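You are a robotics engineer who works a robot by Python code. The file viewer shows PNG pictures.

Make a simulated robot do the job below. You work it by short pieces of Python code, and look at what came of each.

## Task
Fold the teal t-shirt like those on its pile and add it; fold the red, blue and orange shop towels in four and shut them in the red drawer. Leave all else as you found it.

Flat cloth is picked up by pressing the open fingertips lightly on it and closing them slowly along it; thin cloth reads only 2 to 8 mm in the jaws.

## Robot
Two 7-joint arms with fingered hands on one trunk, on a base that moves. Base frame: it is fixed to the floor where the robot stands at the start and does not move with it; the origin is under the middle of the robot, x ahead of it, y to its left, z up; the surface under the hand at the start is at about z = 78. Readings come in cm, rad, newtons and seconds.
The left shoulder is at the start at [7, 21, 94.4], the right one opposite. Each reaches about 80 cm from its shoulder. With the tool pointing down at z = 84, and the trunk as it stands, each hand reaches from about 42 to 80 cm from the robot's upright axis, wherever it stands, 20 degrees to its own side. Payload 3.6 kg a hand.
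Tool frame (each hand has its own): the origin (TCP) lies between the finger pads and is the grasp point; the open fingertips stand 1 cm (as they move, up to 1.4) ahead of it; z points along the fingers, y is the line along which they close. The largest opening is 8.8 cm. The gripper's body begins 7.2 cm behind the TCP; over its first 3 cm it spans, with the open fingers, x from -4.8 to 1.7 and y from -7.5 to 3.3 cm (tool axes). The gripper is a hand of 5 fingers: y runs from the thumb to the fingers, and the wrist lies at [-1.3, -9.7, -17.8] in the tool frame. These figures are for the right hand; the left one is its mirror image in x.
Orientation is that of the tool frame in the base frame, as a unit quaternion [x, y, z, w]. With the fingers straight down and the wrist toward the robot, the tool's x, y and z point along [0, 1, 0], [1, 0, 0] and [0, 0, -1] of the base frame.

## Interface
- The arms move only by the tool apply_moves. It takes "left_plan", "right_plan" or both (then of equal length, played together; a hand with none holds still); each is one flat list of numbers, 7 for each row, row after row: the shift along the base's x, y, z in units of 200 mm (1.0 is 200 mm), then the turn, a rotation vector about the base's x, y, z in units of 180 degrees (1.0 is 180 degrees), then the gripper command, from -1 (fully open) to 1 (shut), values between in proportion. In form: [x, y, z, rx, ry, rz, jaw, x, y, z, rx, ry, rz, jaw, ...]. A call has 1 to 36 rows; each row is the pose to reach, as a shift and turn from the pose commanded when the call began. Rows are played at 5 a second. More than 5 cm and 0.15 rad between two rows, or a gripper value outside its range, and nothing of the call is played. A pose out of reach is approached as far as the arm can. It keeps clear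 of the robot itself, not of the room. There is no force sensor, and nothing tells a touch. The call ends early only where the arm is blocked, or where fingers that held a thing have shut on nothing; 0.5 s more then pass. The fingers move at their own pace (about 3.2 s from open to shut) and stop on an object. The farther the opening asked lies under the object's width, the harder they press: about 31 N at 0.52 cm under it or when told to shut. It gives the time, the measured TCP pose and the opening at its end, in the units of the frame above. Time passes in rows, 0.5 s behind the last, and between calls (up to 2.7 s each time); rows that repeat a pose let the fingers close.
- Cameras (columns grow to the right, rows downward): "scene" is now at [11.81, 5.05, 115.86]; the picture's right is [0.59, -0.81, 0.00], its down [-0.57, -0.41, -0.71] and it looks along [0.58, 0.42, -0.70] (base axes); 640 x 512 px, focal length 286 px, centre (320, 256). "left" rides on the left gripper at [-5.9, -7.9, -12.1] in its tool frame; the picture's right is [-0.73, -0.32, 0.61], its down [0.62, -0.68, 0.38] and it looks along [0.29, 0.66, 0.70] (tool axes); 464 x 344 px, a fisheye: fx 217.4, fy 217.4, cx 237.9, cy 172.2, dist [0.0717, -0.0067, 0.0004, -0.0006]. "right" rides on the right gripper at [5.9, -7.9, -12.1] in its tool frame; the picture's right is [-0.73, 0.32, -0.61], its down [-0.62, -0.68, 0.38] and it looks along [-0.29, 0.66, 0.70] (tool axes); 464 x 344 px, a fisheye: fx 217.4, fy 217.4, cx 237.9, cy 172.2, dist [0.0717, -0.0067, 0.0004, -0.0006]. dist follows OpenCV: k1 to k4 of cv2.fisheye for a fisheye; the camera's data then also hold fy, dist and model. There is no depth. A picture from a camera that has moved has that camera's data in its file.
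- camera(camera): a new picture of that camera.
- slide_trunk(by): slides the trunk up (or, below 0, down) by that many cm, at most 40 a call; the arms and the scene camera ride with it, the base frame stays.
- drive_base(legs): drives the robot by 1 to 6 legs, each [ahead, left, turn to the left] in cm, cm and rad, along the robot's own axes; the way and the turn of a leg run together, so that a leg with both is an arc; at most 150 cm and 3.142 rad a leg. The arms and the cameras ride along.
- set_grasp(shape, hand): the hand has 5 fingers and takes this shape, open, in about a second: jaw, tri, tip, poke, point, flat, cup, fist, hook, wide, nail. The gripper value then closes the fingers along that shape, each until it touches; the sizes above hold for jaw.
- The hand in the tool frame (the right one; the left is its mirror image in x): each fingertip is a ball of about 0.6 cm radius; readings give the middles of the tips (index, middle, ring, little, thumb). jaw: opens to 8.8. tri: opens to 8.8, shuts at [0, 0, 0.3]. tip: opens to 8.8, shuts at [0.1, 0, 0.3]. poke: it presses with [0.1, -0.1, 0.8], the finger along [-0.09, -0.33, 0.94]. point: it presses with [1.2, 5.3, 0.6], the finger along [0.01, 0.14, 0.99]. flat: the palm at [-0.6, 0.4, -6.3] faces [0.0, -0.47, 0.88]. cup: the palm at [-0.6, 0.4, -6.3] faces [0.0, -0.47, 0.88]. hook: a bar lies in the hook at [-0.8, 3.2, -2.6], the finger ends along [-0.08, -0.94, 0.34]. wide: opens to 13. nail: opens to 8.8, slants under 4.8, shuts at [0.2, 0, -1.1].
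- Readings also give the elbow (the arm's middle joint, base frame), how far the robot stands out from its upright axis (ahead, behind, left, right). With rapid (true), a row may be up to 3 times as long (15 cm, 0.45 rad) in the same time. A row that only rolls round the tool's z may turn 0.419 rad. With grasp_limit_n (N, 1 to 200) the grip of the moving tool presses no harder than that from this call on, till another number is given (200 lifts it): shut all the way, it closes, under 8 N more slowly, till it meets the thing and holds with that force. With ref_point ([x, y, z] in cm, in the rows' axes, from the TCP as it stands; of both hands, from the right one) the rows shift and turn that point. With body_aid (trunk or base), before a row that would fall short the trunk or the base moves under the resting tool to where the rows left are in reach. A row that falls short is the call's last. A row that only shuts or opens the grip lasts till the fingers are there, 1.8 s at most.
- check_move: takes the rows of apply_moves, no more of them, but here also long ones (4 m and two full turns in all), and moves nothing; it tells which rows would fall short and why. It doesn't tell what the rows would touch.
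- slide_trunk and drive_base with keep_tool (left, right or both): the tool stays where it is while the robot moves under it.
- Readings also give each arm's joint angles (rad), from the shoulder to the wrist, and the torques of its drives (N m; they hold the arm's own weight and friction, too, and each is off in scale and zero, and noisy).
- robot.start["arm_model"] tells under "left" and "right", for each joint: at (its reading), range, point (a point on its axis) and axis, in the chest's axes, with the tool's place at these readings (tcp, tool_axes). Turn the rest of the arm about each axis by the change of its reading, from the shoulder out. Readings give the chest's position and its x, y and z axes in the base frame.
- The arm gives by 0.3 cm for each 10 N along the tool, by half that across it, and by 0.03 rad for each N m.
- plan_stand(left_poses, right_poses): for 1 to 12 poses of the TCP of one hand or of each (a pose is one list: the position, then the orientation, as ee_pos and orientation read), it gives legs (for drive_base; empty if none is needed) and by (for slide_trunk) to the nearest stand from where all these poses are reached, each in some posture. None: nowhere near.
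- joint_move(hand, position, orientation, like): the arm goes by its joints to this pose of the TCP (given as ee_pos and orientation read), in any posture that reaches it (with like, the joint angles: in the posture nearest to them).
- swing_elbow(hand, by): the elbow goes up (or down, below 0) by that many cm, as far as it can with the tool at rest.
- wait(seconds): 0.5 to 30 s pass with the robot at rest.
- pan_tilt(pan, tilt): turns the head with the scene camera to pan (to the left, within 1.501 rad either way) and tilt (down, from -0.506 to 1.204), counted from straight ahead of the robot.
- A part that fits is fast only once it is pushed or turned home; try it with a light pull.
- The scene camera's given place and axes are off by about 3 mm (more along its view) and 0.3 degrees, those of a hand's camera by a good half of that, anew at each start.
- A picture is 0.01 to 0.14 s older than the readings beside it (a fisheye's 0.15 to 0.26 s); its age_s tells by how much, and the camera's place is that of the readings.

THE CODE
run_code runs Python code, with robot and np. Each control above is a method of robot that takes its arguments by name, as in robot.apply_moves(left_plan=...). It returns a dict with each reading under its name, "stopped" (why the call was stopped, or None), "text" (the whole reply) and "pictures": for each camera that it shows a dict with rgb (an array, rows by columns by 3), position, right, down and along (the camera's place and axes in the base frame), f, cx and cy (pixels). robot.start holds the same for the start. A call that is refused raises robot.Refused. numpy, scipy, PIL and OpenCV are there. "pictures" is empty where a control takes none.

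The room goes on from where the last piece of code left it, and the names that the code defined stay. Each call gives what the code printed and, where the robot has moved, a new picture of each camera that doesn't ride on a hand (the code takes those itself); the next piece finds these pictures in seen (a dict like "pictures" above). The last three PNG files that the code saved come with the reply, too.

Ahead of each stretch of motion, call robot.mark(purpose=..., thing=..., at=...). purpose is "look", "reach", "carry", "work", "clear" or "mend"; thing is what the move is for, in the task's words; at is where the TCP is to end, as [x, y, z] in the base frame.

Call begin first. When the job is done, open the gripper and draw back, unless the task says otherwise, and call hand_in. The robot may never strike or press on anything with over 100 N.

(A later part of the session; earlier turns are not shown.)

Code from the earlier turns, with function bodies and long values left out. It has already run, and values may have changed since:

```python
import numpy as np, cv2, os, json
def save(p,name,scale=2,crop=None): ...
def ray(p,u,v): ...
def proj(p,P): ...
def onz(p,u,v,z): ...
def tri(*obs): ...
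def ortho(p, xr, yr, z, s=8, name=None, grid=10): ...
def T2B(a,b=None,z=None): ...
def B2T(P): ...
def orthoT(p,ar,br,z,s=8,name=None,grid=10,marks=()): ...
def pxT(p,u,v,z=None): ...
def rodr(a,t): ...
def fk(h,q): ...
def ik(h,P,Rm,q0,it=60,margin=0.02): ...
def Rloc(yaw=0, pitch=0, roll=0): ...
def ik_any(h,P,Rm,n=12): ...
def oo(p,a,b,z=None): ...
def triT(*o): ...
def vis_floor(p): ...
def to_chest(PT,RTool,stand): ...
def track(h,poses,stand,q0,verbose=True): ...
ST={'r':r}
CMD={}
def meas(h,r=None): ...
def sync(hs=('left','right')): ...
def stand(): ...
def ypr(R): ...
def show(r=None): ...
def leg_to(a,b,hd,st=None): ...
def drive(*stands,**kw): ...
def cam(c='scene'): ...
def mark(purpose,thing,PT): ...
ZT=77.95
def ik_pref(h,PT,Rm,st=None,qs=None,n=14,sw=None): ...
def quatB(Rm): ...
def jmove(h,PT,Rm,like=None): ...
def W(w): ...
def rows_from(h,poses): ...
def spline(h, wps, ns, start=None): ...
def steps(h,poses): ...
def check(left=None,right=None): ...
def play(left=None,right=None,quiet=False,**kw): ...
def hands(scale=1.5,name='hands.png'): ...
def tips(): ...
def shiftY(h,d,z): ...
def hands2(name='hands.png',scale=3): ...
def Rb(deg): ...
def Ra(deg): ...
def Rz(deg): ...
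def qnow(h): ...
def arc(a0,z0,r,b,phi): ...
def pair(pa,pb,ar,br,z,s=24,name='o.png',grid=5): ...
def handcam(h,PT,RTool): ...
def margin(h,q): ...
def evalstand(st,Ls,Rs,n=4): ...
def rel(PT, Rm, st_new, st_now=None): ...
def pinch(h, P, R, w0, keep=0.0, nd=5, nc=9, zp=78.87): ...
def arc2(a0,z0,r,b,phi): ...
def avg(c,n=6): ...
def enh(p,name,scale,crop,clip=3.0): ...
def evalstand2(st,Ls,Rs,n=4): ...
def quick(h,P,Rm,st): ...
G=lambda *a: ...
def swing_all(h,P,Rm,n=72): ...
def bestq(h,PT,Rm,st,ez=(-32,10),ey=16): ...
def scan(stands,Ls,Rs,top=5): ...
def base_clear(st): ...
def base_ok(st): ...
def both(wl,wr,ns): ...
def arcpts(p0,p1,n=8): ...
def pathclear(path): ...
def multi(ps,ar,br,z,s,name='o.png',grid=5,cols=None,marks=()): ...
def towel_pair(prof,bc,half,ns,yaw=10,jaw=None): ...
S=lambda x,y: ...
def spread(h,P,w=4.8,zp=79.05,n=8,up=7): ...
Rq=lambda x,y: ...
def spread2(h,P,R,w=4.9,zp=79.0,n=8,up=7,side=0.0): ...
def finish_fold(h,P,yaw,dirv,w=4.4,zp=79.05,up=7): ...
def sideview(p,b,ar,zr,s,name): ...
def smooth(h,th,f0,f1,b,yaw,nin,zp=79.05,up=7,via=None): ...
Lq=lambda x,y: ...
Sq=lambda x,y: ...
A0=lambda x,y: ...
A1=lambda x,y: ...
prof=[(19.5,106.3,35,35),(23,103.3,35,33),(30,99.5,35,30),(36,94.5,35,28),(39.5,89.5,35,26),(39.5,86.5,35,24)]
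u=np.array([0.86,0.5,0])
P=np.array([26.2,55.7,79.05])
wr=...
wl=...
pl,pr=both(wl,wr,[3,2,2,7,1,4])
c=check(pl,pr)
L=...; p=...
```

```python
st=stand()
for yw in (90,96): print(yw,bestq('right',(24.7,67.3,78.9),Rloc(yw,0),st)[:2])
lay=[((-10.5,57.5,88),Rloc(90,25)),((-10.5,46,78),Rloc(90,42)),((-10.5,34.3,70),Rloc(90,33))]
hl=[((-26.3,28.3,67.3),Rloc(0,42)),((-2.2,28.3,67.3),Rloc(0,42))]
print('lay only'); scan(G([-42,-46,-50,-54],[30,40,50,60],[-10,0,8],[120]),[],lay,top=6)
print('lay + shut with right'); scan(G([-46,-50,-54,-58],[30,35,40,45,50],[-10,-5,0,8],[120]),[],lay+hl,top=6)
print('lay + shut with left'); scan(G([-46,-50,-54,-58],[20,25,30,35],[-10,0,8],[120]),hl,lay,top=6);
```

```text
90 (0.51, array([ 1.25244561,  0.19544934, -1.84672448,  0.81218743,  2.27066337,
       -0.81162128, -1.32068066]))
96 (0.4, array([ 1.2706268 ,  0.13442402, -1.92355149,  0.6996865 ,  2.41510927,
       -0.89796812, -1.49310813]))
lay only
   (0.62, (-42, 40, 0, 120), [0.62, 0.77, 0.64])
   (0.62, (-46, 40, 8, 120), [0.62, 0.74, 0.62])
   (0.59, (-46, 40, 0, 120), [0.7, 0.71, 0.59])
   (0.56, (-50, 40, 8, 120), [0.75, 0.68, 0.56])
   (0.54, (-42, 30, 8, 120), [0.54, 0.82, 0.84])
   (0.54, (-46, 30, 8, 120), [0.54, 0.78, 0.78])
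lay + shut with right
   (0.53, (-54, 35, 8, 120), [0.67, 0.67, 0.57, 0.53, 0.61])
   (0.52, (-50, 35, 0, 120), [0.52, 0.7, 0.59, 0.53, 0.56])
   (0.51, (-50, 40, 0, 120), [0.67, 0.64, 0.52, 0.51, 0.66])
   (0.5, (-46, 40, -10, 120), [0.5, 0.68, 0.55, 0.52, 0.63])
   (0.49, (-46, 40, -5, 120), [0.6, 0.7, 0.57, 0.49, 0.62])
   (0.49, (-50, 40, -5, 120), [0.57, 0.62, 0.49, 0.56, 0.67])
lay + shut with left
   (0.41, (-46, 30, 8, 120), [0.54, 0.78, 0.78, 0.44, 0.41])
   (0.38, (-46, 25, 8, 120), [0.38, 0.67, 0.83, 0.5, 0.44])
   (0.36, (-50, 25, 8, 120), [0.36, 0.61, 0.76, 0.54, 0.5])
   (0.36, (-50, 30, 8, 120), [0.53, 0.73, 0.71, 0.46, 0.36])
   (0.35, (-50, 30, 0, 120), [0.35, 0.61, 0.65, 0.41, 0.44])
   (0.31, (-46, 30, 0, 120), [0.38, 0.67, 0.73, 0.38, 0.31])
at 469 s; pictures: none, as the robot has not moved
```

```python
Rp=Rloc(96,0); PM=np.array([24.6,67.3])
pl,pr=both([((10,103,92),Rloc(-10,22),None)],[((24.6,67.0,84.5),Rp,W(4.6))],[10])
s=CMD['right']; CMD['right']=pr[-1]; pp=pinch('right',PM,Rp,4.6,keep=0,nd=3,nc=8,zp=78.85); CMD['right']=s
lift=spline('right',[((24.6,67.3,85),Rp,1),((23,68,91),Rp,1),((15,72,97),Rloc(92,8),1)],[4,4,4],start=pp[-1])
al=pr+pp[:5]+lift
c2=robot.check_move(right_plan=rows_from('right',al),left_plan=rows_from('left',pl+[pl[-1]]*(len(al)-len(pl)))); print(c2['text'].split('\n')[0])
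if 'every row is in reach' in c2['text']:
    mark('reach','orange towel',(*PM,78.85)); play(pl,pr,quiet=True)
    r=play(None,pp,grasp_limit_n=14)
    if r['right_grip_width']>0.6:
        mark('work','orange towel',lift[-1][0]); play(None,lift); tips()
    p=avg('scene',3); enh(p,'s.png',6,(225,220,385,360)); hands()
```

```text
every row is in reach
t 478.2 stopped None stand [-32.2  67.8   0.4 119.9]
  left [  9.94 103.03  92.01] [-10.1  22.    0.2] w 3.97 q [-1.05  1.27  0.56  2.28  0.27 -0.43  0.98] elb [-30. 119. 114.]
  right [24.66 67.31 79.02] [96.   0.1 -0. ] w 1.14 q [ 0.98  0.19 -1.12  0.82 -1.57  1.15  1.84] elb [  2.  44. 104.]
t 481.5 stopped None stand [-32.2  67.8   0.4 119.9]
  left [  9.99 103.    92.  ] [-10.1  22.    0.2] w 3.97 q [-1.06  1.27  0.57  2.28  0.28 -0.43  0.98] elb [-30. 119. 114.]
  right [14.99 71.97 96.95] [92.   8.  -0.1] w 0.94 q [ 1.14  0.51 -1.22  1.73 -1.55  1.06  2.6 ] elb [  2.  35. 109.]
   left [[-0.46, 2.65, 0.34], [1.05, 2.56, 0.3], [2.34, 2.56, -0.03], [3.51, 2.78, -1.0], [0.02, -2.68, 0.21]] [3.11, 5.47, 4.67, 2.09, -0.14, 0.36, 0.05]
   right [[0.49, 1.26, 0.31], [-0.91, 1.07, 0.24], [-2.43, 0.69, 0.04], [-3.6, 0.77, -1.05], [0.26, -0.11, -0.03]] [12.71, 0.12, 4.87, 2.08, 0.27, -0.73, -0.19]
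at 483 s; pictures: scene, s.png, hands.png
```

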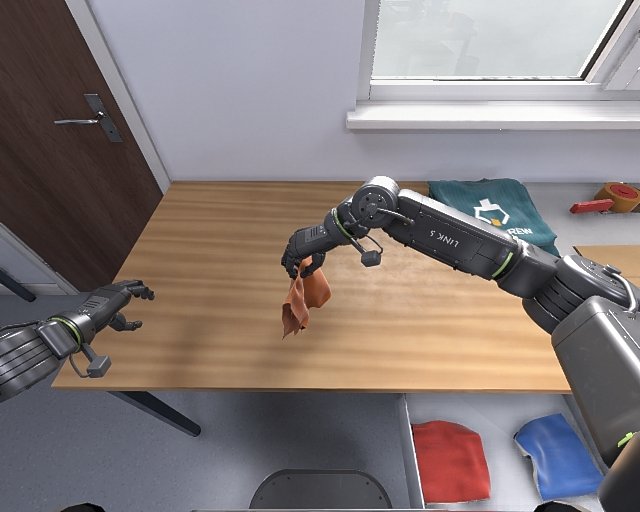

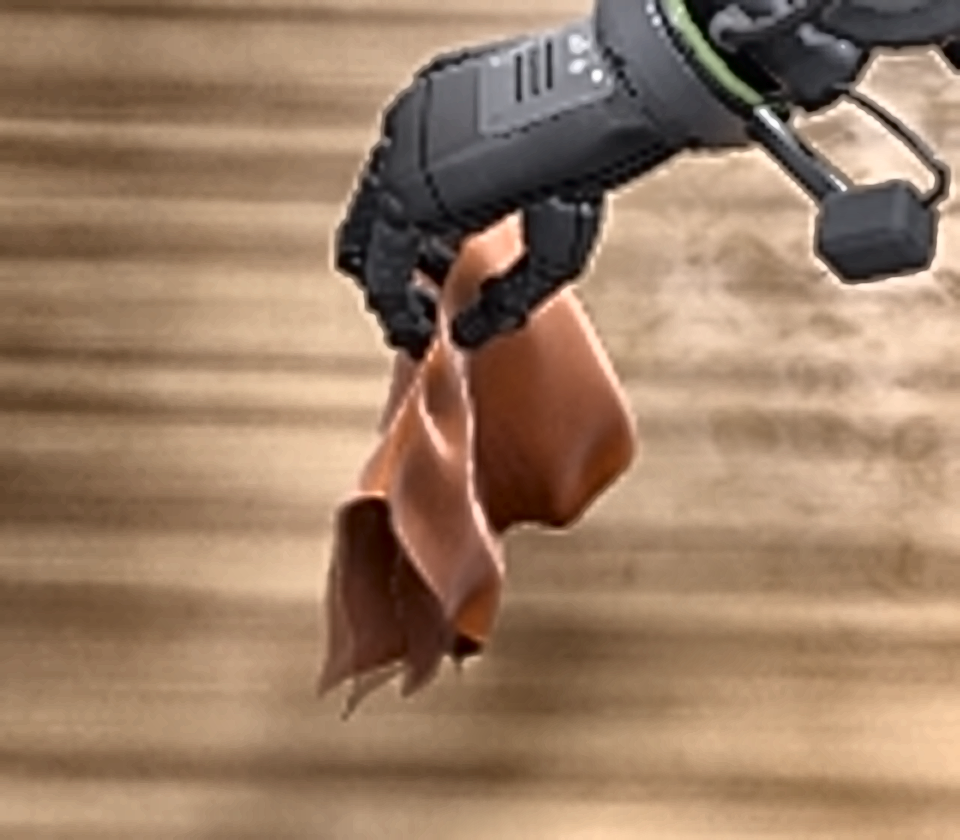

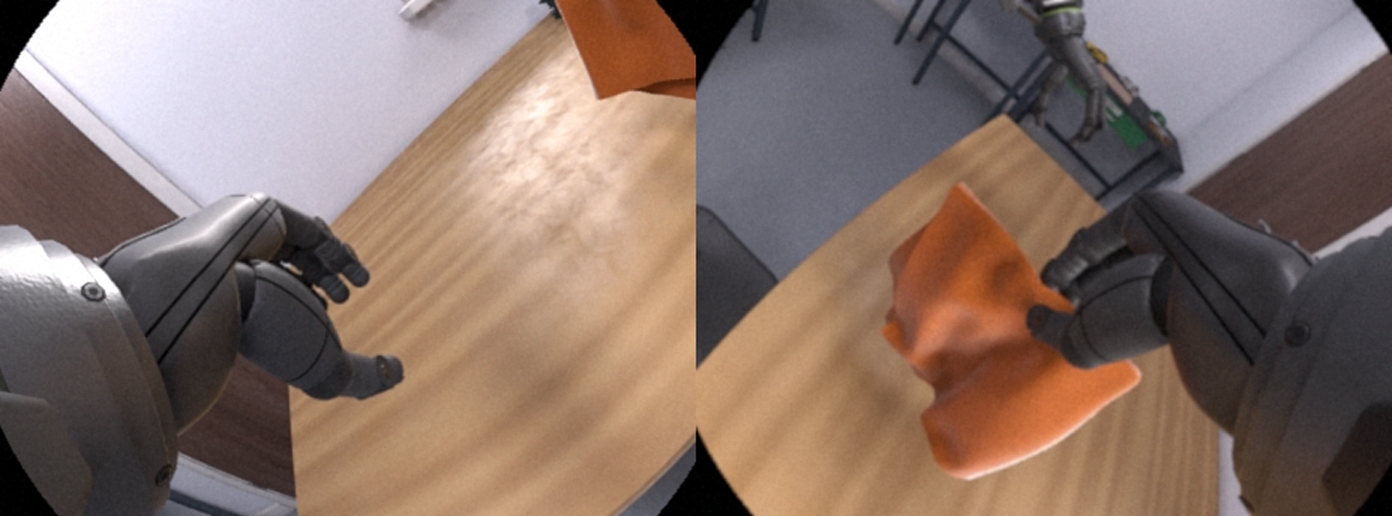

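```python
S5=(-51,38,0); pathclear([S5])
mark('carry','orange towel',(-10.5,34.6,70.4)); drive(S5)
Y=90
pr=spline('right',[((-9.5,50,95.5),Rloc(Y,18),None),((-10.5,56.8,91),Rloc(Y,24),None),((-10.5,57.8,85.5),Rloc(Y,27),None),((-10.5,55,81.5),Rloc(Y,32),None),((-10.5,46,78),Rloc(Y,42),None),((-10.5,40.5,76.3),Rloc(Y,45),None)],[4,4,3,3,5,3])
pr2=spline('right',[((-10.5,37.4,73),Rloc(Y,41),None),((-10.5,35.3,70.9),Rloc(Y,37),None),((-10.5,34.4,70.4),Rloc(Y,35),None)],[3,3,2],start=pr[-1])
c=check(None,pr+pr2)
if 'every row is in reach' in c['text']:
    play(None,pr); tips()
    p=avg('scene',3); enh(p,'s.png',6,(230,290,390,430)); hands()
```

```text
(-51, 38, 0) [38.1, 39.7, 37.9, 36.4, 35.4, 34.8, 34.6, 35.0]
t 485.6 stopped None stand [-50.4  37.9  -0.  119.9]
  left [-8.73 72.4  92.06] [-10.5  22.    0.2] w 3.97 q [-1.06  1.27  0.57  2.28  0.28 -0.43  0.98] elb [-49.  89. 114.]
  right [-3.92 41.35 96.97] [91.5  8.   0.2] w 0.94 q [ 1.14  0.5  -1.22  1.72 -1.54  1.06  2.6 ] elb [-17.   5. 109.]
every row is in reach
right fingertips at the last pose, as now bent (base frame): [[34.2, 50.2, 70.8], [35.6, 50.3, 70.9], [37.1, 50.2, 70.8], [38.4, 50.0, 71.7], [34.8, 49.0, 70.4]]
t 491.3 stopped None stand [-50.4  37.9  -0.  119.9]
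  left [-8.69 72.46 92.02] [-10.5  22.    0.2] w 3.97 q [-1.05  1.28  0.56  2.28  0.28 -0.43  0.98] elb [-49.  89. 114.]
  right [-10.48  40.56  76.32] [90.  45.1 -0. ] w 0.94 q [ 0.34  0.42 -0.87  1.3  -0.95  0.92  1.28] elb [-32.   6.  93.]
   left [[-0.46, 2.65, 0.34], [1.05, 2.56, 0.3], [2.34, 2.56, -0.03], [3.51, 2.78, -1.0], [0.02, -2.68, 0.21]] [2.96, 5.51, 4.61, 1.77, -0.16, 0.36, 0.08]
   right [[0.49, 1.26, 0.31], [-0.93, 1.07, 0.29], [-2.43, 0.69, 0.04], [-3.6, 0.77, -1.05], [0.26, -0.11, -0.03]] [8.8, 1.37, 2.04, 4.29, 0.53, 0.08, -0.09]
at 492 s; pictures: scene, s.png, hands.png
```

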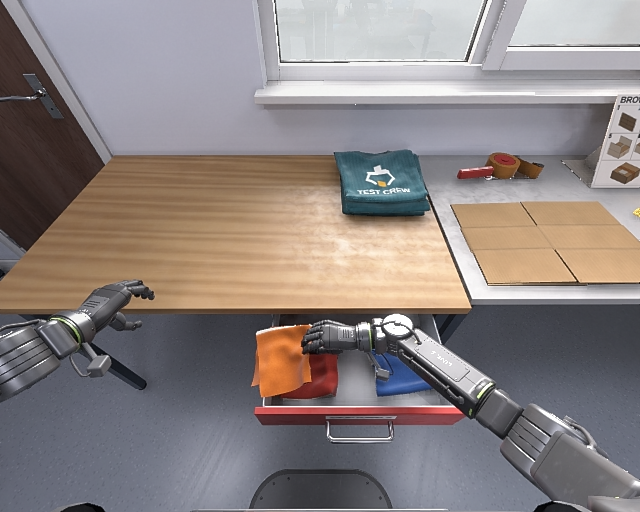

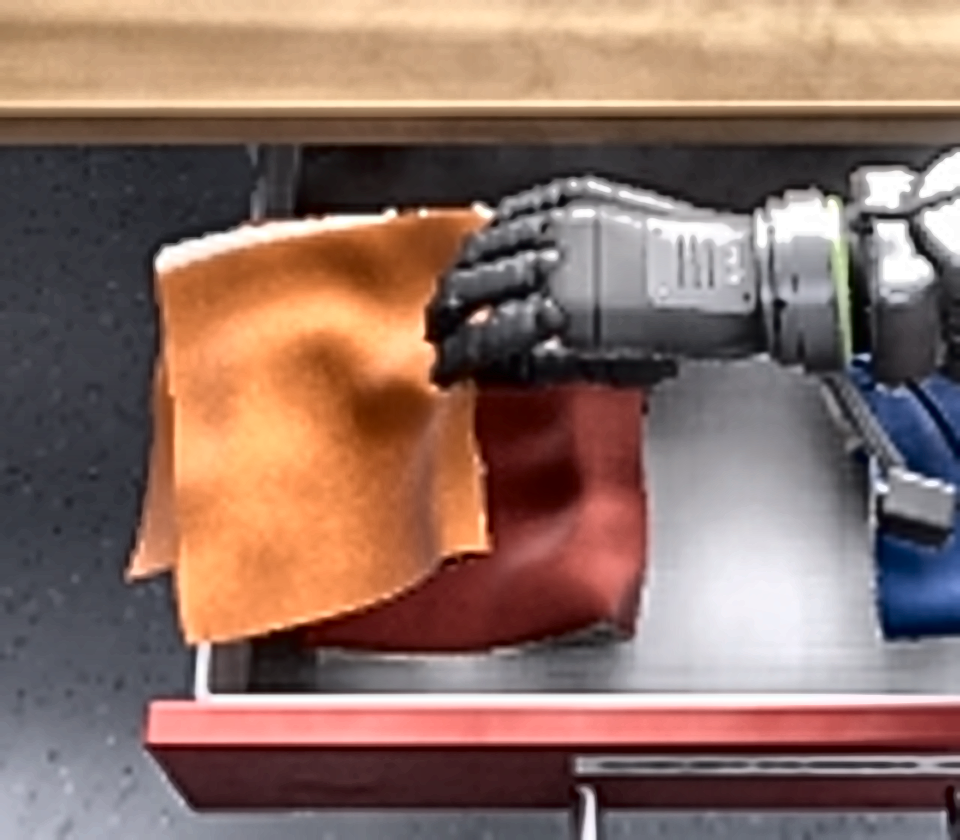

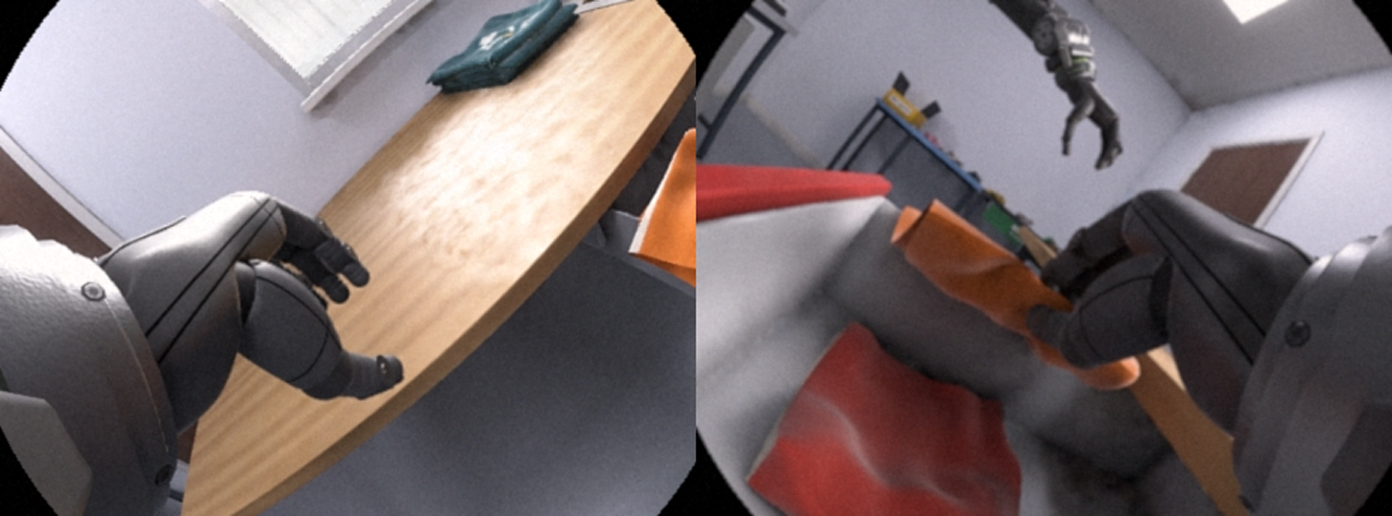

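```python
pr2=spline('right',[((-9.8,37.4,73),Rloc(Y,41),None),((-9.5,35.2,70.9),Rloc(Y,37),None),((-9.5,34.1,70.2),Rloc(Y,35),None)],[3,3,2])
c=check(None,pr2)
if 'every row is in reach' in c['text']:
    mark('carry','orange towel',pr2[-1][0]); play(None,pr2); tips()
    p=avg('scene',4); orthoT(p,(-24,4),(20,54),68.5,26,'o.png',5); R=avg('right',3); save(R,'r.png',2)
```

```text
every row is in reach
right fingertips at the last pose, as now bent (base frame): [[35.2, 50.1, 70.6], [36.6, 50.3, 70.6], [38.2, 50.2, 70.6], [39.5, 49.9, 71.5], [35.8, 48.9, 70.2]]
t 493.9 stopped None stand [-50.4  37.9  -0.  119.9]
  left [-8.69 72.46 92.02] [-10.5  22.    0.2] w 3.97 q [-1.05  1.27  0.56  2.28  0.28 -0.43  0.98] elb [-49.  89. 114.]
  right [-9.5  34.17 70.2 ] [90.  34.9 -0. ] w 0.92 q [ 0.38  0.46 -0.9   1.13 -1.    0.98  1.22] elb [-31.   5.  94.]
   left [[-0.46, 2.65, 0.34], [1.05, 2.56, 0.3], [2.34, 2.56, -0.03], [3.51, 2.78, -1.0], [0.02, -2.68, 0.21]] [2.89, 5.41, 4.51, 1.98, -0.16, 0.39, 0.07]
   right [[0.49, 1.26, 0.31], [-0.93, 1.07, 0.29], [-2.43, 0.69, 0.04], [-3.6, 0.77, -1.05], [0.25, -0.11, 0.04]] [9.34, 2.38, 1.39, 3.84, 0.46, 0.0, -0.09]
at 494 s; pictures: scene, o.png, r.png
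```

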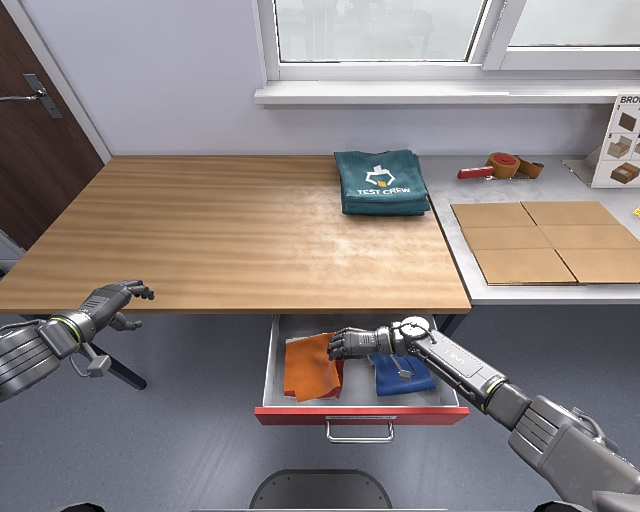

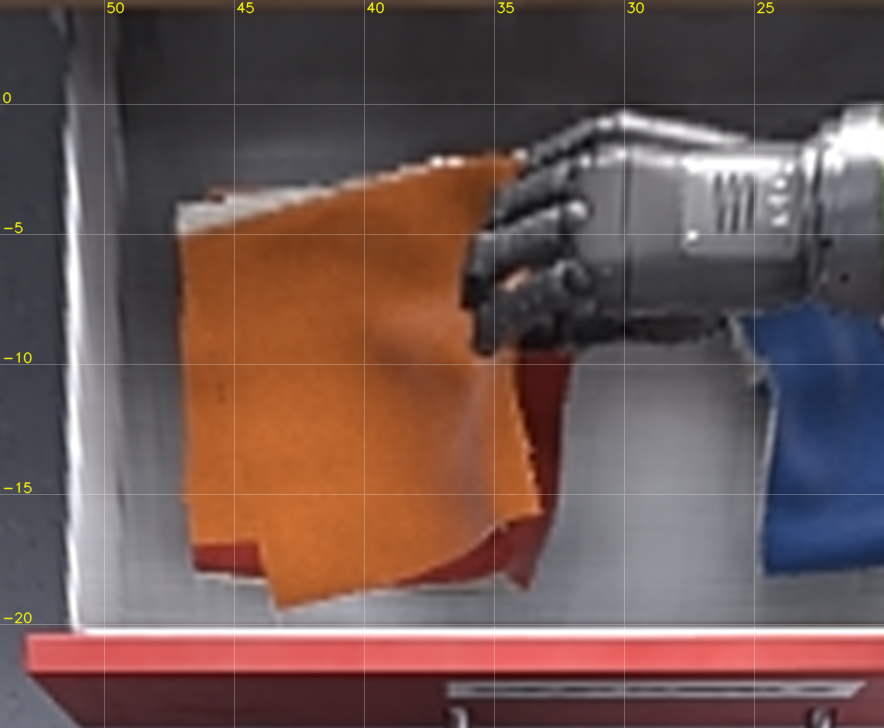

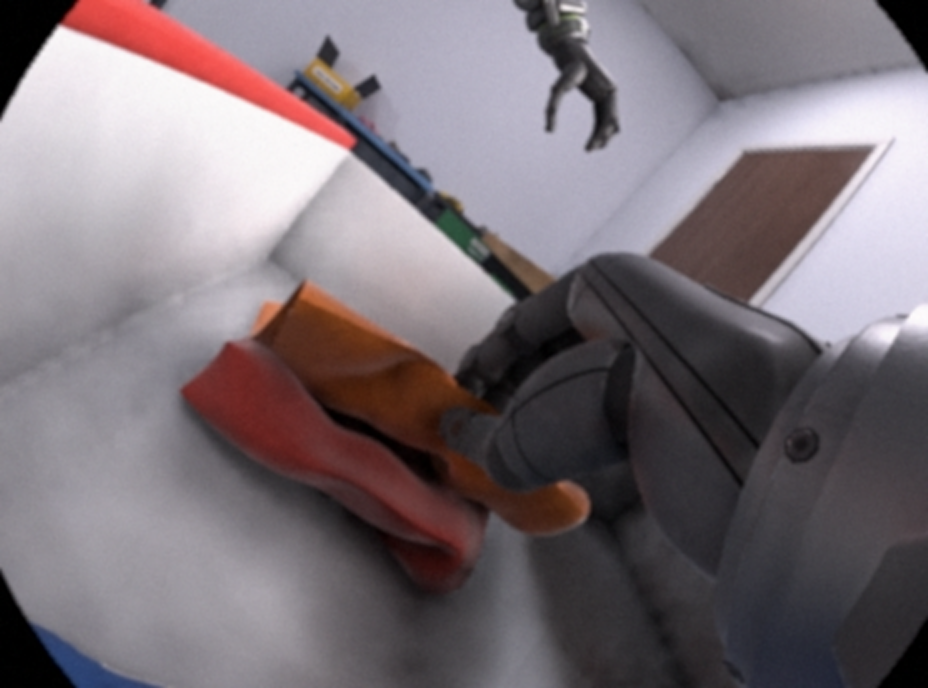

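```python
pr=spline('right',[((-9.5,34.7,70.0),None,None),((-9.5,34.4,70.1),None,W(2.7)),((-9.5,30.8,71.0),Rloc(90,28),W(3.0)),((-11,28,79),Rloc(80,24),W(3.4)),((-20,26,85),Rloc(45,30),W(3.4))],[2,4,4,4,6])
c=check(None,pr)
if 'every row is in reach' in c['text']:
    mark('clear','orange towel',pr[-1][0])
    play(None,pr)
    p=avg('scene',6); R=avg('right',4); save(R,'r.png',3); multi([p,R],(-24,4),(24,54),68.3,22,'m.png',cols=2); enh(p,'s.png',6,(250,305,480,440))
```

```text
every row is in reach
right fingertips at the last pose, as now bent (base frame): [[27.7, 40.1, 85.3], [28.9, 39.3, 85.3], [29.9, 38.1, 85.3], [30.7, 37.1, 86.3], [27.3, 38.9, 84.9]]
t 498.7 stopped None stand [-50.4  37.9  -0.  119.9]
  left [-8.73 72.43 92.04] [-10.6  22.    0.3] w 3.97 q [-1.05  1.28  0.56  2.28  0.27 -0.43  0.99] elb [-49.  89. 114.]
  right [-20.02  26.02  85.06] [45.2 30.1 -0.2] w 3.14 q [-0.64  0.8  -0.24  2.39 -2.46  0.32  2.86] elb [-54.  -5. 101.]
at 499 s; pictures: scene, r.png, m.png, s.png
```

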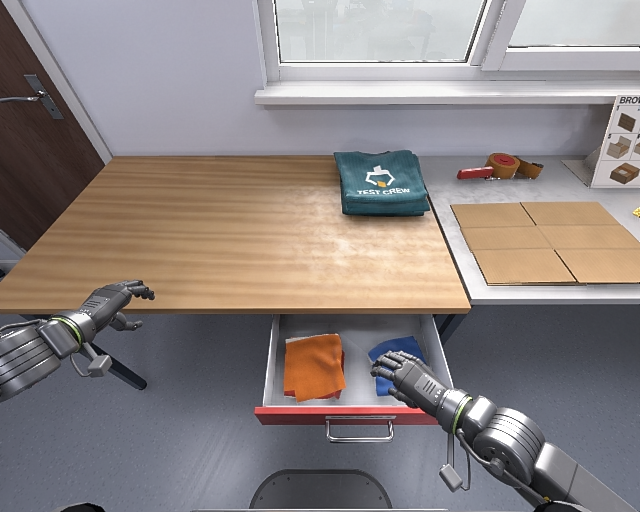

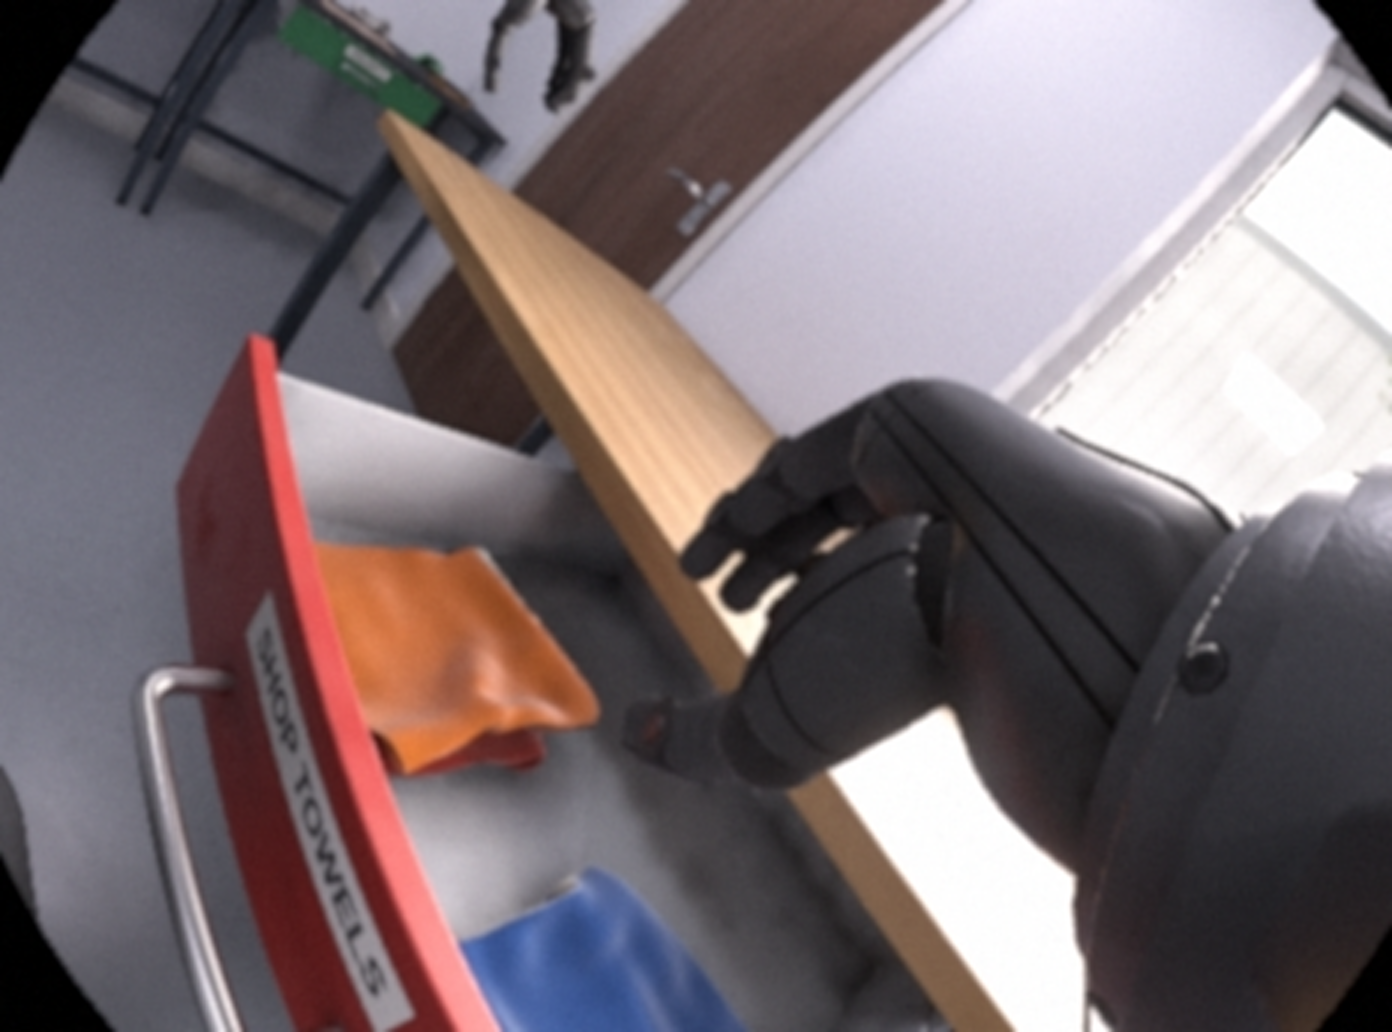

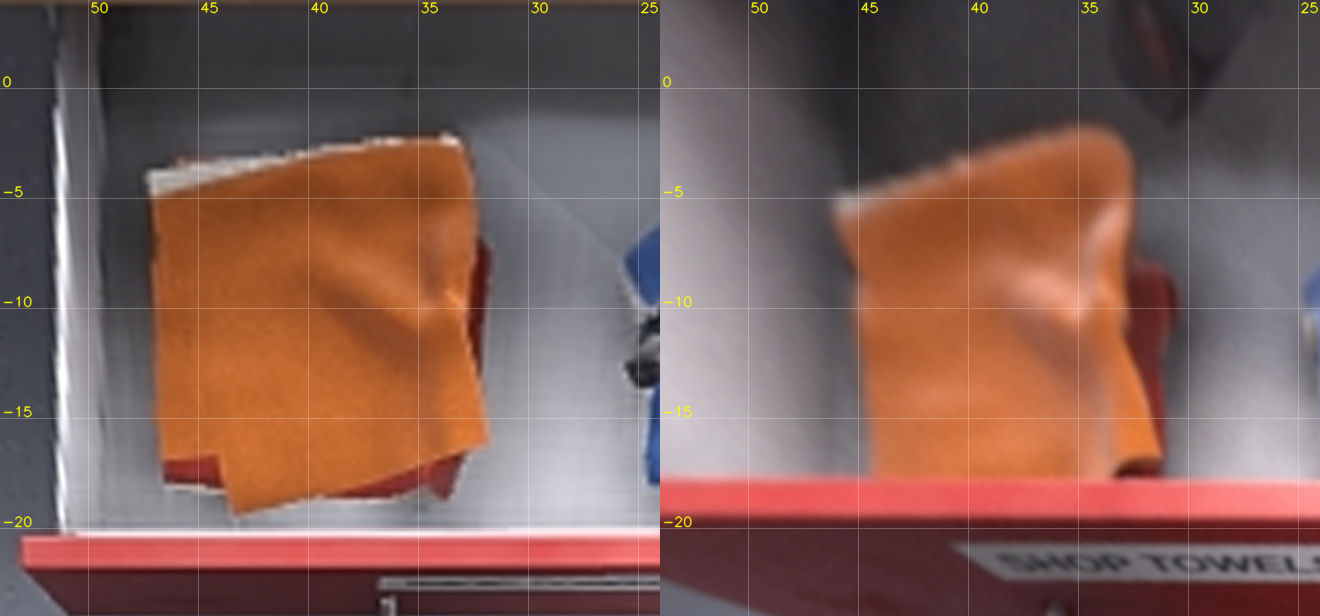

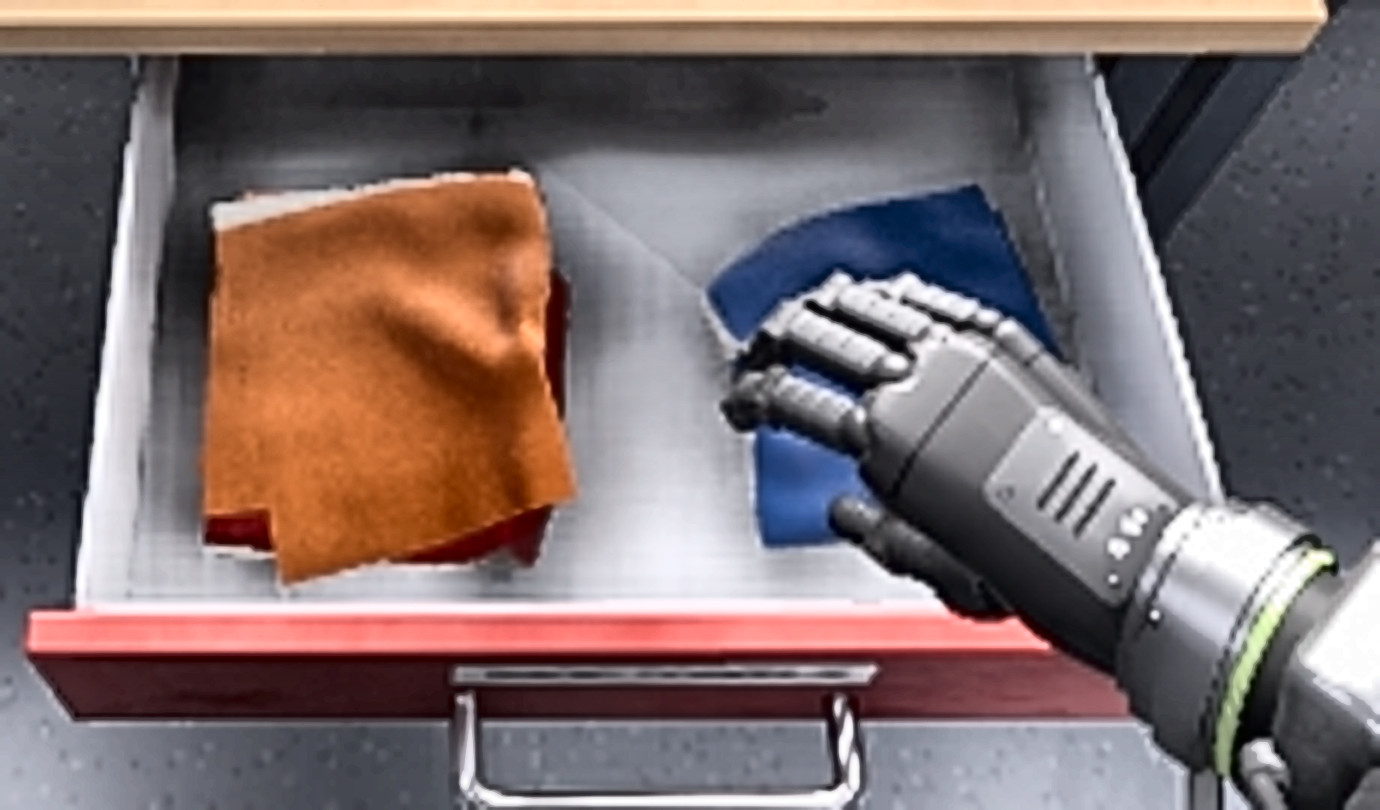

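```python
show()
p=avg('scene',3)
save(p,'s.png',2)
pr_=cam('right')
save(pr_,'r.png',2)
```

```text
t 498.7 stopped None stand [-50.4  37.9  -0.  119.9]
  left [-8.73 72.43 92.04] [-10.6  22.    0.3] w 3.97 q [-1.05  1.28  0.56  2.28  0.27 -0.43  0.99] elb [-49.  89. 114.]
  right [-20.02  26.02  85.06] [45.2 30.1 -0.2] w 3.14 q [-0.64  0.8  -0.24  2.39 -2.46  0.32  2.86] elb [-54.  -5. 101.]
at 499 s; pictures: s.png, r.png
```

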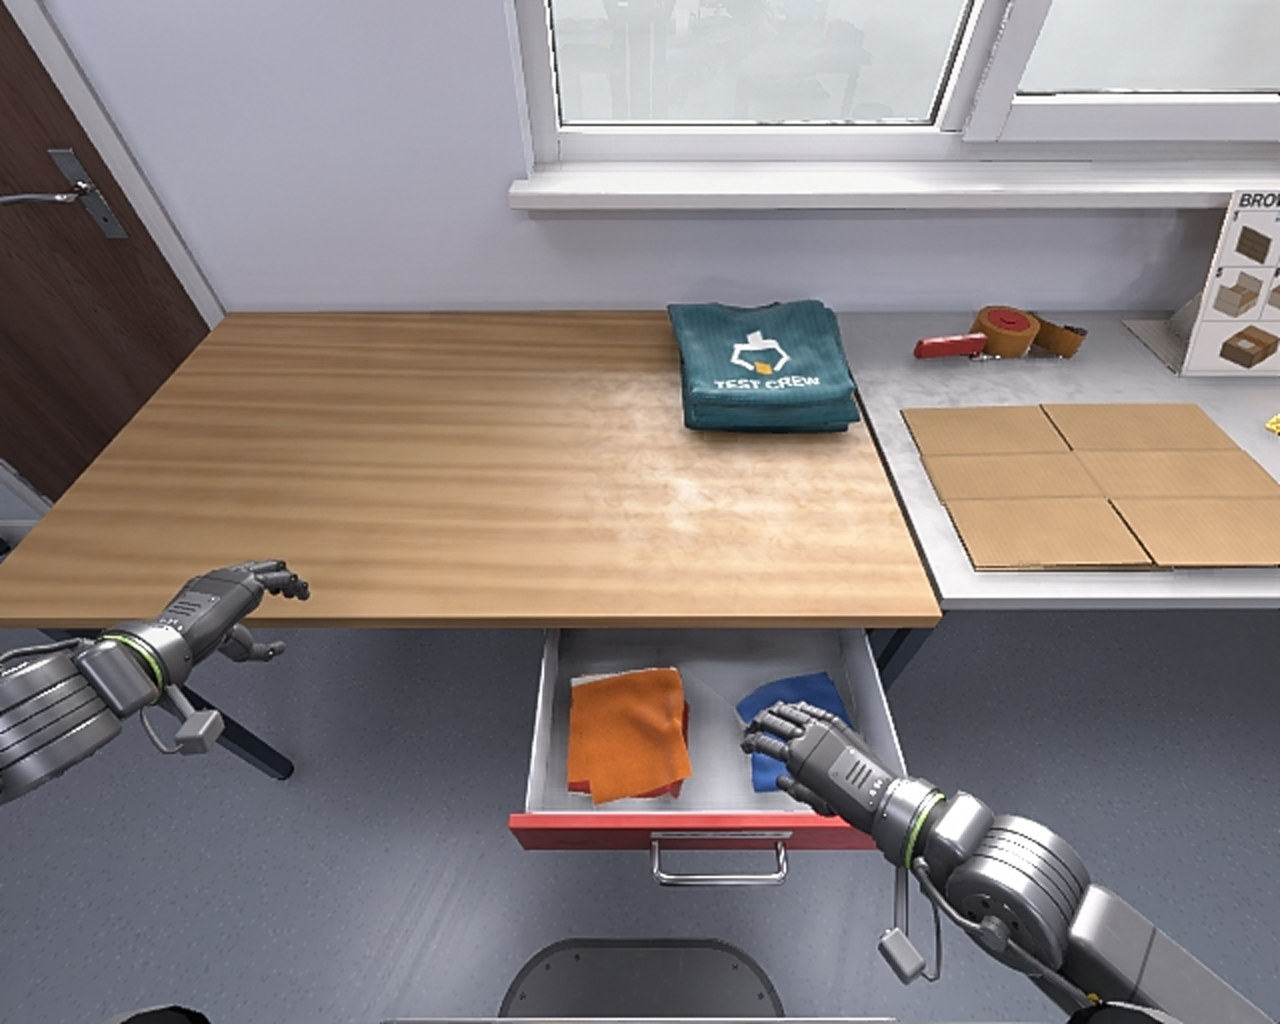

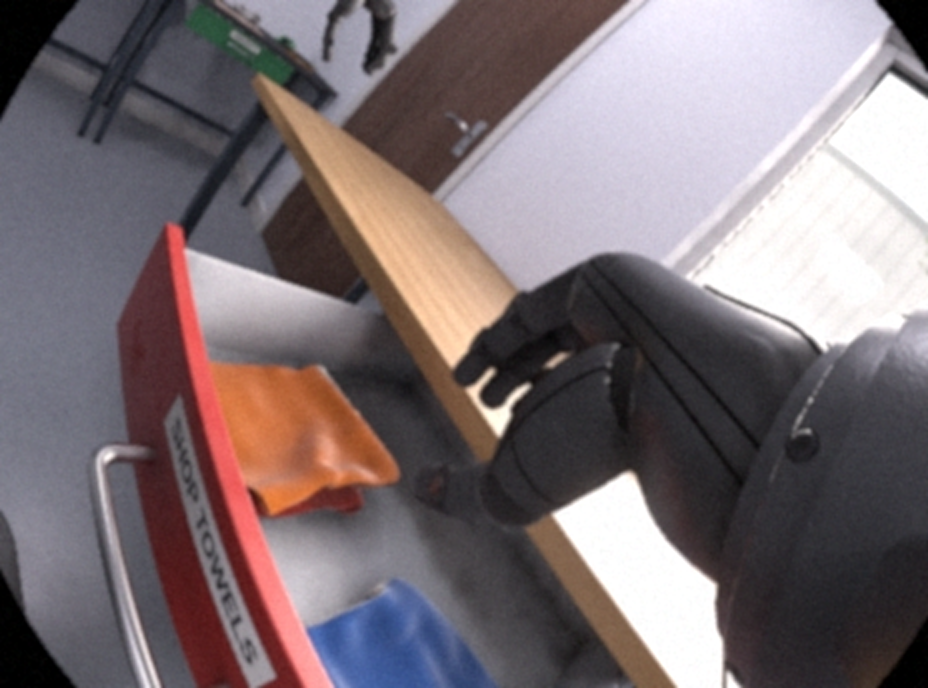

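```python
p=cam('scene')
for uv in [(660/2,878/2),(782/2,878/2),(720/2,879/2)]:
    print(uv, pxT(p,uv[0],uv[1],67.9).round(2))
print(pxT(p,510/2,815/2,75.3).round(2), pxT(p,512/2,826/2,75.3).round(2))
R=Rloc(0,42); z=R[:,2]
print(z)
bar=np.array([-26.5,28.5,67.9]); G0=bar+0.5*z
pre=G0-4*z
pl=spline('right',[((-28,26.5,81),Rloc(25,34),W(3.4)),(pre,R,W(3.4)),(G0,R,None),(G0+[24,0,0],None,None)],[5,6,3,14])
c=check(None,pl)
print(ST['r']['text'][:2000])
```

```text
(330.0, 439.0) [-26.7  35.8  67.9]
(391.0, 439.0) [-26.7  22.5  67.9]
(360.0, 439.5) [-26.8  29.3  67.9]
[-22.2  51.5  75.3] [-23.2  51.1  75.3]
[ 0.66913061  0.         -0.74314483]
every row is in reach
right fingertips at the last pose, as now bent (base frame): [[46.2, 46.1, 68.8], [46.5, 44.8, 68.8], [46.5, 43.4, 69.1], [46.3, 42.0, 69.9], [42.9, 44.8, 65.8]]
clock: 498.7
left_ee_pos: [28.26, 86.57, 92.04]
left_orientation: [0.681, 0.707, 0.139, 0.131]
left_grip_width: 3.97
left_shape: jaw
left_fingertips: [[-0.46, 2.65, 0.34], [1.05, 2.56, 0.3], [2.34, 2.56, -0.03], [3.51, 2.78, -1.0], [0.02, -2.68, 0.21]]
left_joint angles: [-1.051, 1.278, 0.559, 2.279, 0.272, -0.429, 0.99]
left_joint torques: [3.36, 5.02, 4.35, 1.68, -0.23, 0.41, 0.11]
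left_elbow: [-14.5, 93.6, 114.1]
right_ee_pos: [27.48, 38.81, 85.06]
right_orientation: [0.267, 0.928, 0.249, 0.073]
right_grip_width: 3.14
right_shape: jaw
right_fingertips: [[0.61, 2.32, 0.37], [-0.81, 2.27, 0.38], [-2.28, 2.3, 0.0], [-3.61, 2.45, -0.95], [-0.15, -2.23, 0.3]]
right_joint angles: [-0.642, 0.803, -0.243, 2.388, -2.456, 0.321, 2.861]
right_joint torques: [-0.49, 4.11, 1.16, 5.23, -0.06, -0.93, -0.15]
right_elbow: [0.8, 1.3, 100.8]
right joints allow a turn about the tool's z of: [0.698, -0.349]
trunk travel left (down, up): [-73.5, 20.5]
robot x, y, heading: [-4.82, 43.71, 0.222]
stands out: [46.0, 27.0, 58.0, 50.0]
chest position: [-4.87, 43.73, 119.93]
chest axes: [[0.9748, 0.2229, -0.0007], [-0.2229, 0.9748, -0.0005], [0.0006, 0.0006, 1.0]]
head pan, tilt: [-0.002, 0.852]
at 499 s; pictures: scene
```

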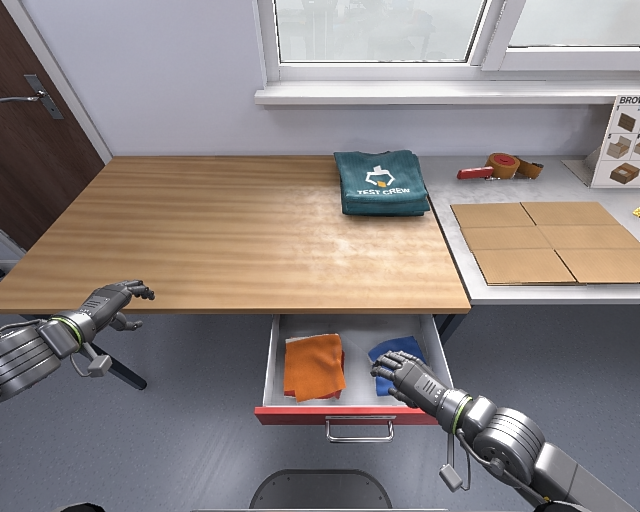

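```python
bar=np.array([-26.7,29.0,67.9]); G0=bar+0.4*z
pre=G0-3.5*z
pl=spline('right',[((-28.5,27,81),Rloc(25,34),W(3.4)),(pre,R,W(3.4))],[5,6])
c=check(None,pl+spline('right',[(G0,R,None),(G0+[24.2,0,0],None,None)],[3,14],start=pl[-1]))
if 'every row is in reach' in c['text']:
    mark('reach','red drawer handle',G0)
    play(None,pl)
    pr_=avg('right',3); save(pr_,'r.png',2)
    p=cam('scene'); save(p,'s.png',4,(250,350,480,512))
```

```text
every row is in reach
right fingertips at the last pose, as now bent (base frame): [[46.0, 46.6, 68.8], [46.3, 45.3, 68.8], [46.4, 43.8, 69.1], [46.2, 42.5, 70.0], [42.8, 45.3, 65.8]]
t 501.9 stopped None stand [-50.4  37.9  -0.  119.9]
  left [-8.78 72.48 92.06] [-10.5  22.1   0.1] w 3.97 q [-1.05  1.28  0.56  2.28  0.27 -0.43  0.99] elb [-49.  89. 114.]
  right [-28.8   29.02  70.22] [ 0.5 41.9 -0.5] w 3.14 q [-0.79  0.19 -0.56  1.67 -2.31 -0.8   2.29] elb [-63.  12.  97.]
at 502 s; pictures: scene, r.png, s.png
```

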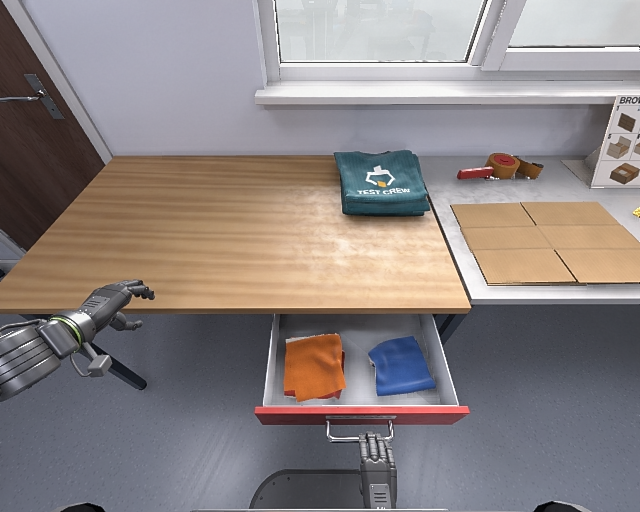

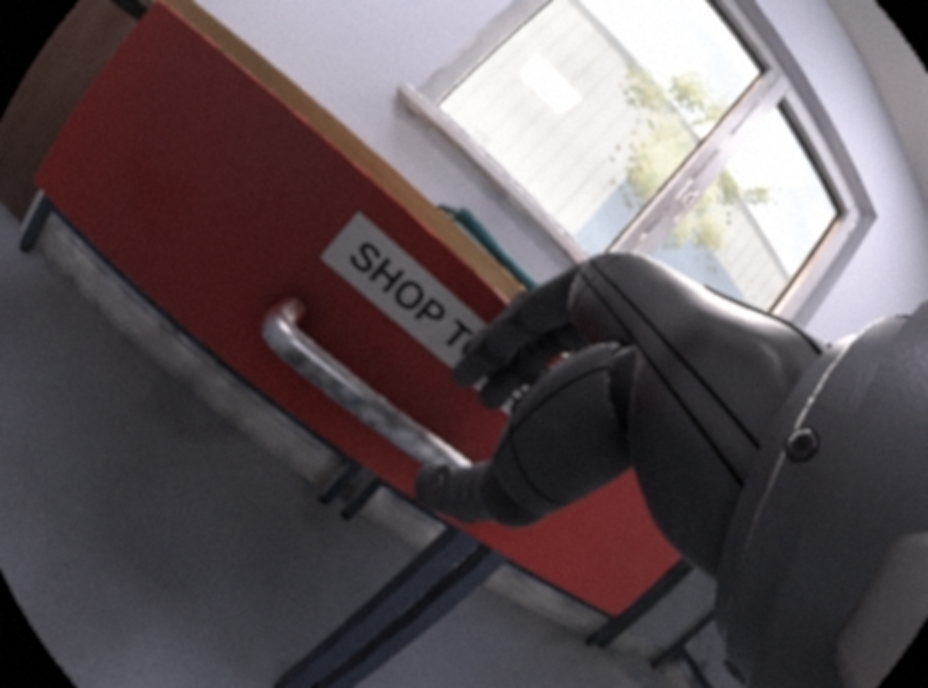

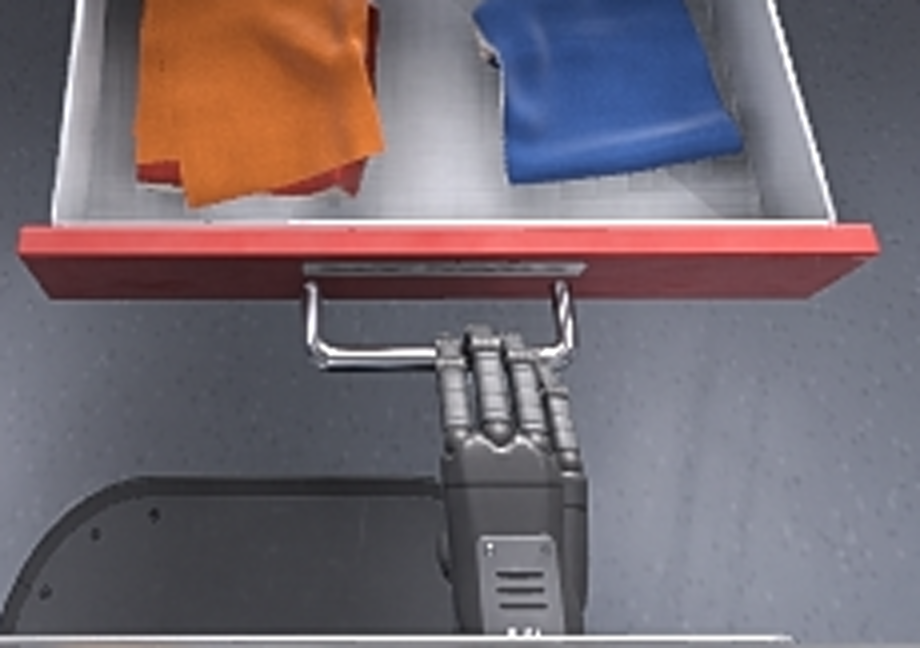

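```python
G0=np.array([-26.7,29.6,67.9])+0.4*z
pl=spline('right',[(G0,R,None),(None,None,1.0),(None,None,1.0)],[4,1,1])
play(None,pl,grasp_limit_n=30)
pr_=avg('right',2); save(pr_,'r.png',2)
print(ST['r']['right_joint torques'])
w=ST['r']['right_grip_width']
if not ST['r']['stopped']:
    G1=G0+[24.2,0,0]
    s=np.linspace(0,1,19)[1:]; s=s*s*(3-2*s)
    pl=[(G0+(G1-G0)*k,R,1.0) for k in s]
    c=check(None,pl)
    if 'every row is in reach' in c['text']:
        mark('work','red drawer',G1)
        play(None,pl)
        print(ST['r']['right_joint torques'], G1)
        pr2=avg('right',3); save(pr2,'r2.png',2)
        p=avg('scene',3); save(p,'s.png',4,(230,270,480,400))
```

```text
t 504.9 stopped None stand [-50.4  37.9  -0.  119.8]
  left [-8.72 72.49 92.03] [-10.5  22.    0.2] w 3.97 q [-1.05  1.28  0.56  2.28  0.28 -0.43  0.99] elb [-49.  89. 114.]
  right [-26.26  29.61  67.46] [ 1.1 41.9 -1.1] w 0.0 q [-0.63  0.22 -0.65  1.54 -2.18 -0.86  2.25] elb [-59.  12.  94.]
[-3.64, -0.92, -3.43, 4.91, -0.7, -1.17, 0.27]
every row is in reach
right fingertips at the last pose, as now bent (base frame): [[44.3, 46.8, 67.5], [44.5, 45.4, 67.5], [44.9, 44.1, 68.1], [44.8, 42.7, 68.7], [43.7, 46.3, 67.0]]
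t 508.9 stopped None stand [-50.4  37.9  -0.  119.9]
  left [-8.67 72.47 92.01] [-10.5  22.    0.2] w 3.97 q [-1.05  1.28  0.56  2.28  0.28 -0.43  0.99] elb [-49.  89. 114.]
  right [-2.25 29.62 67.34] [ 0.6 42.  -0.8] w 0.0 q [-0.08  0.08 -0.52  1.24 -1.91 -0.54  2.09] elb [-43.  16.  89.]
[10.0, -3.3, -0.18, 9.47, -0.91, -1.71, 0.18] [-2.23234776 29.6        67.60274207]
at 509 s; pictures: scene, r.png, r2.png, s.png
```

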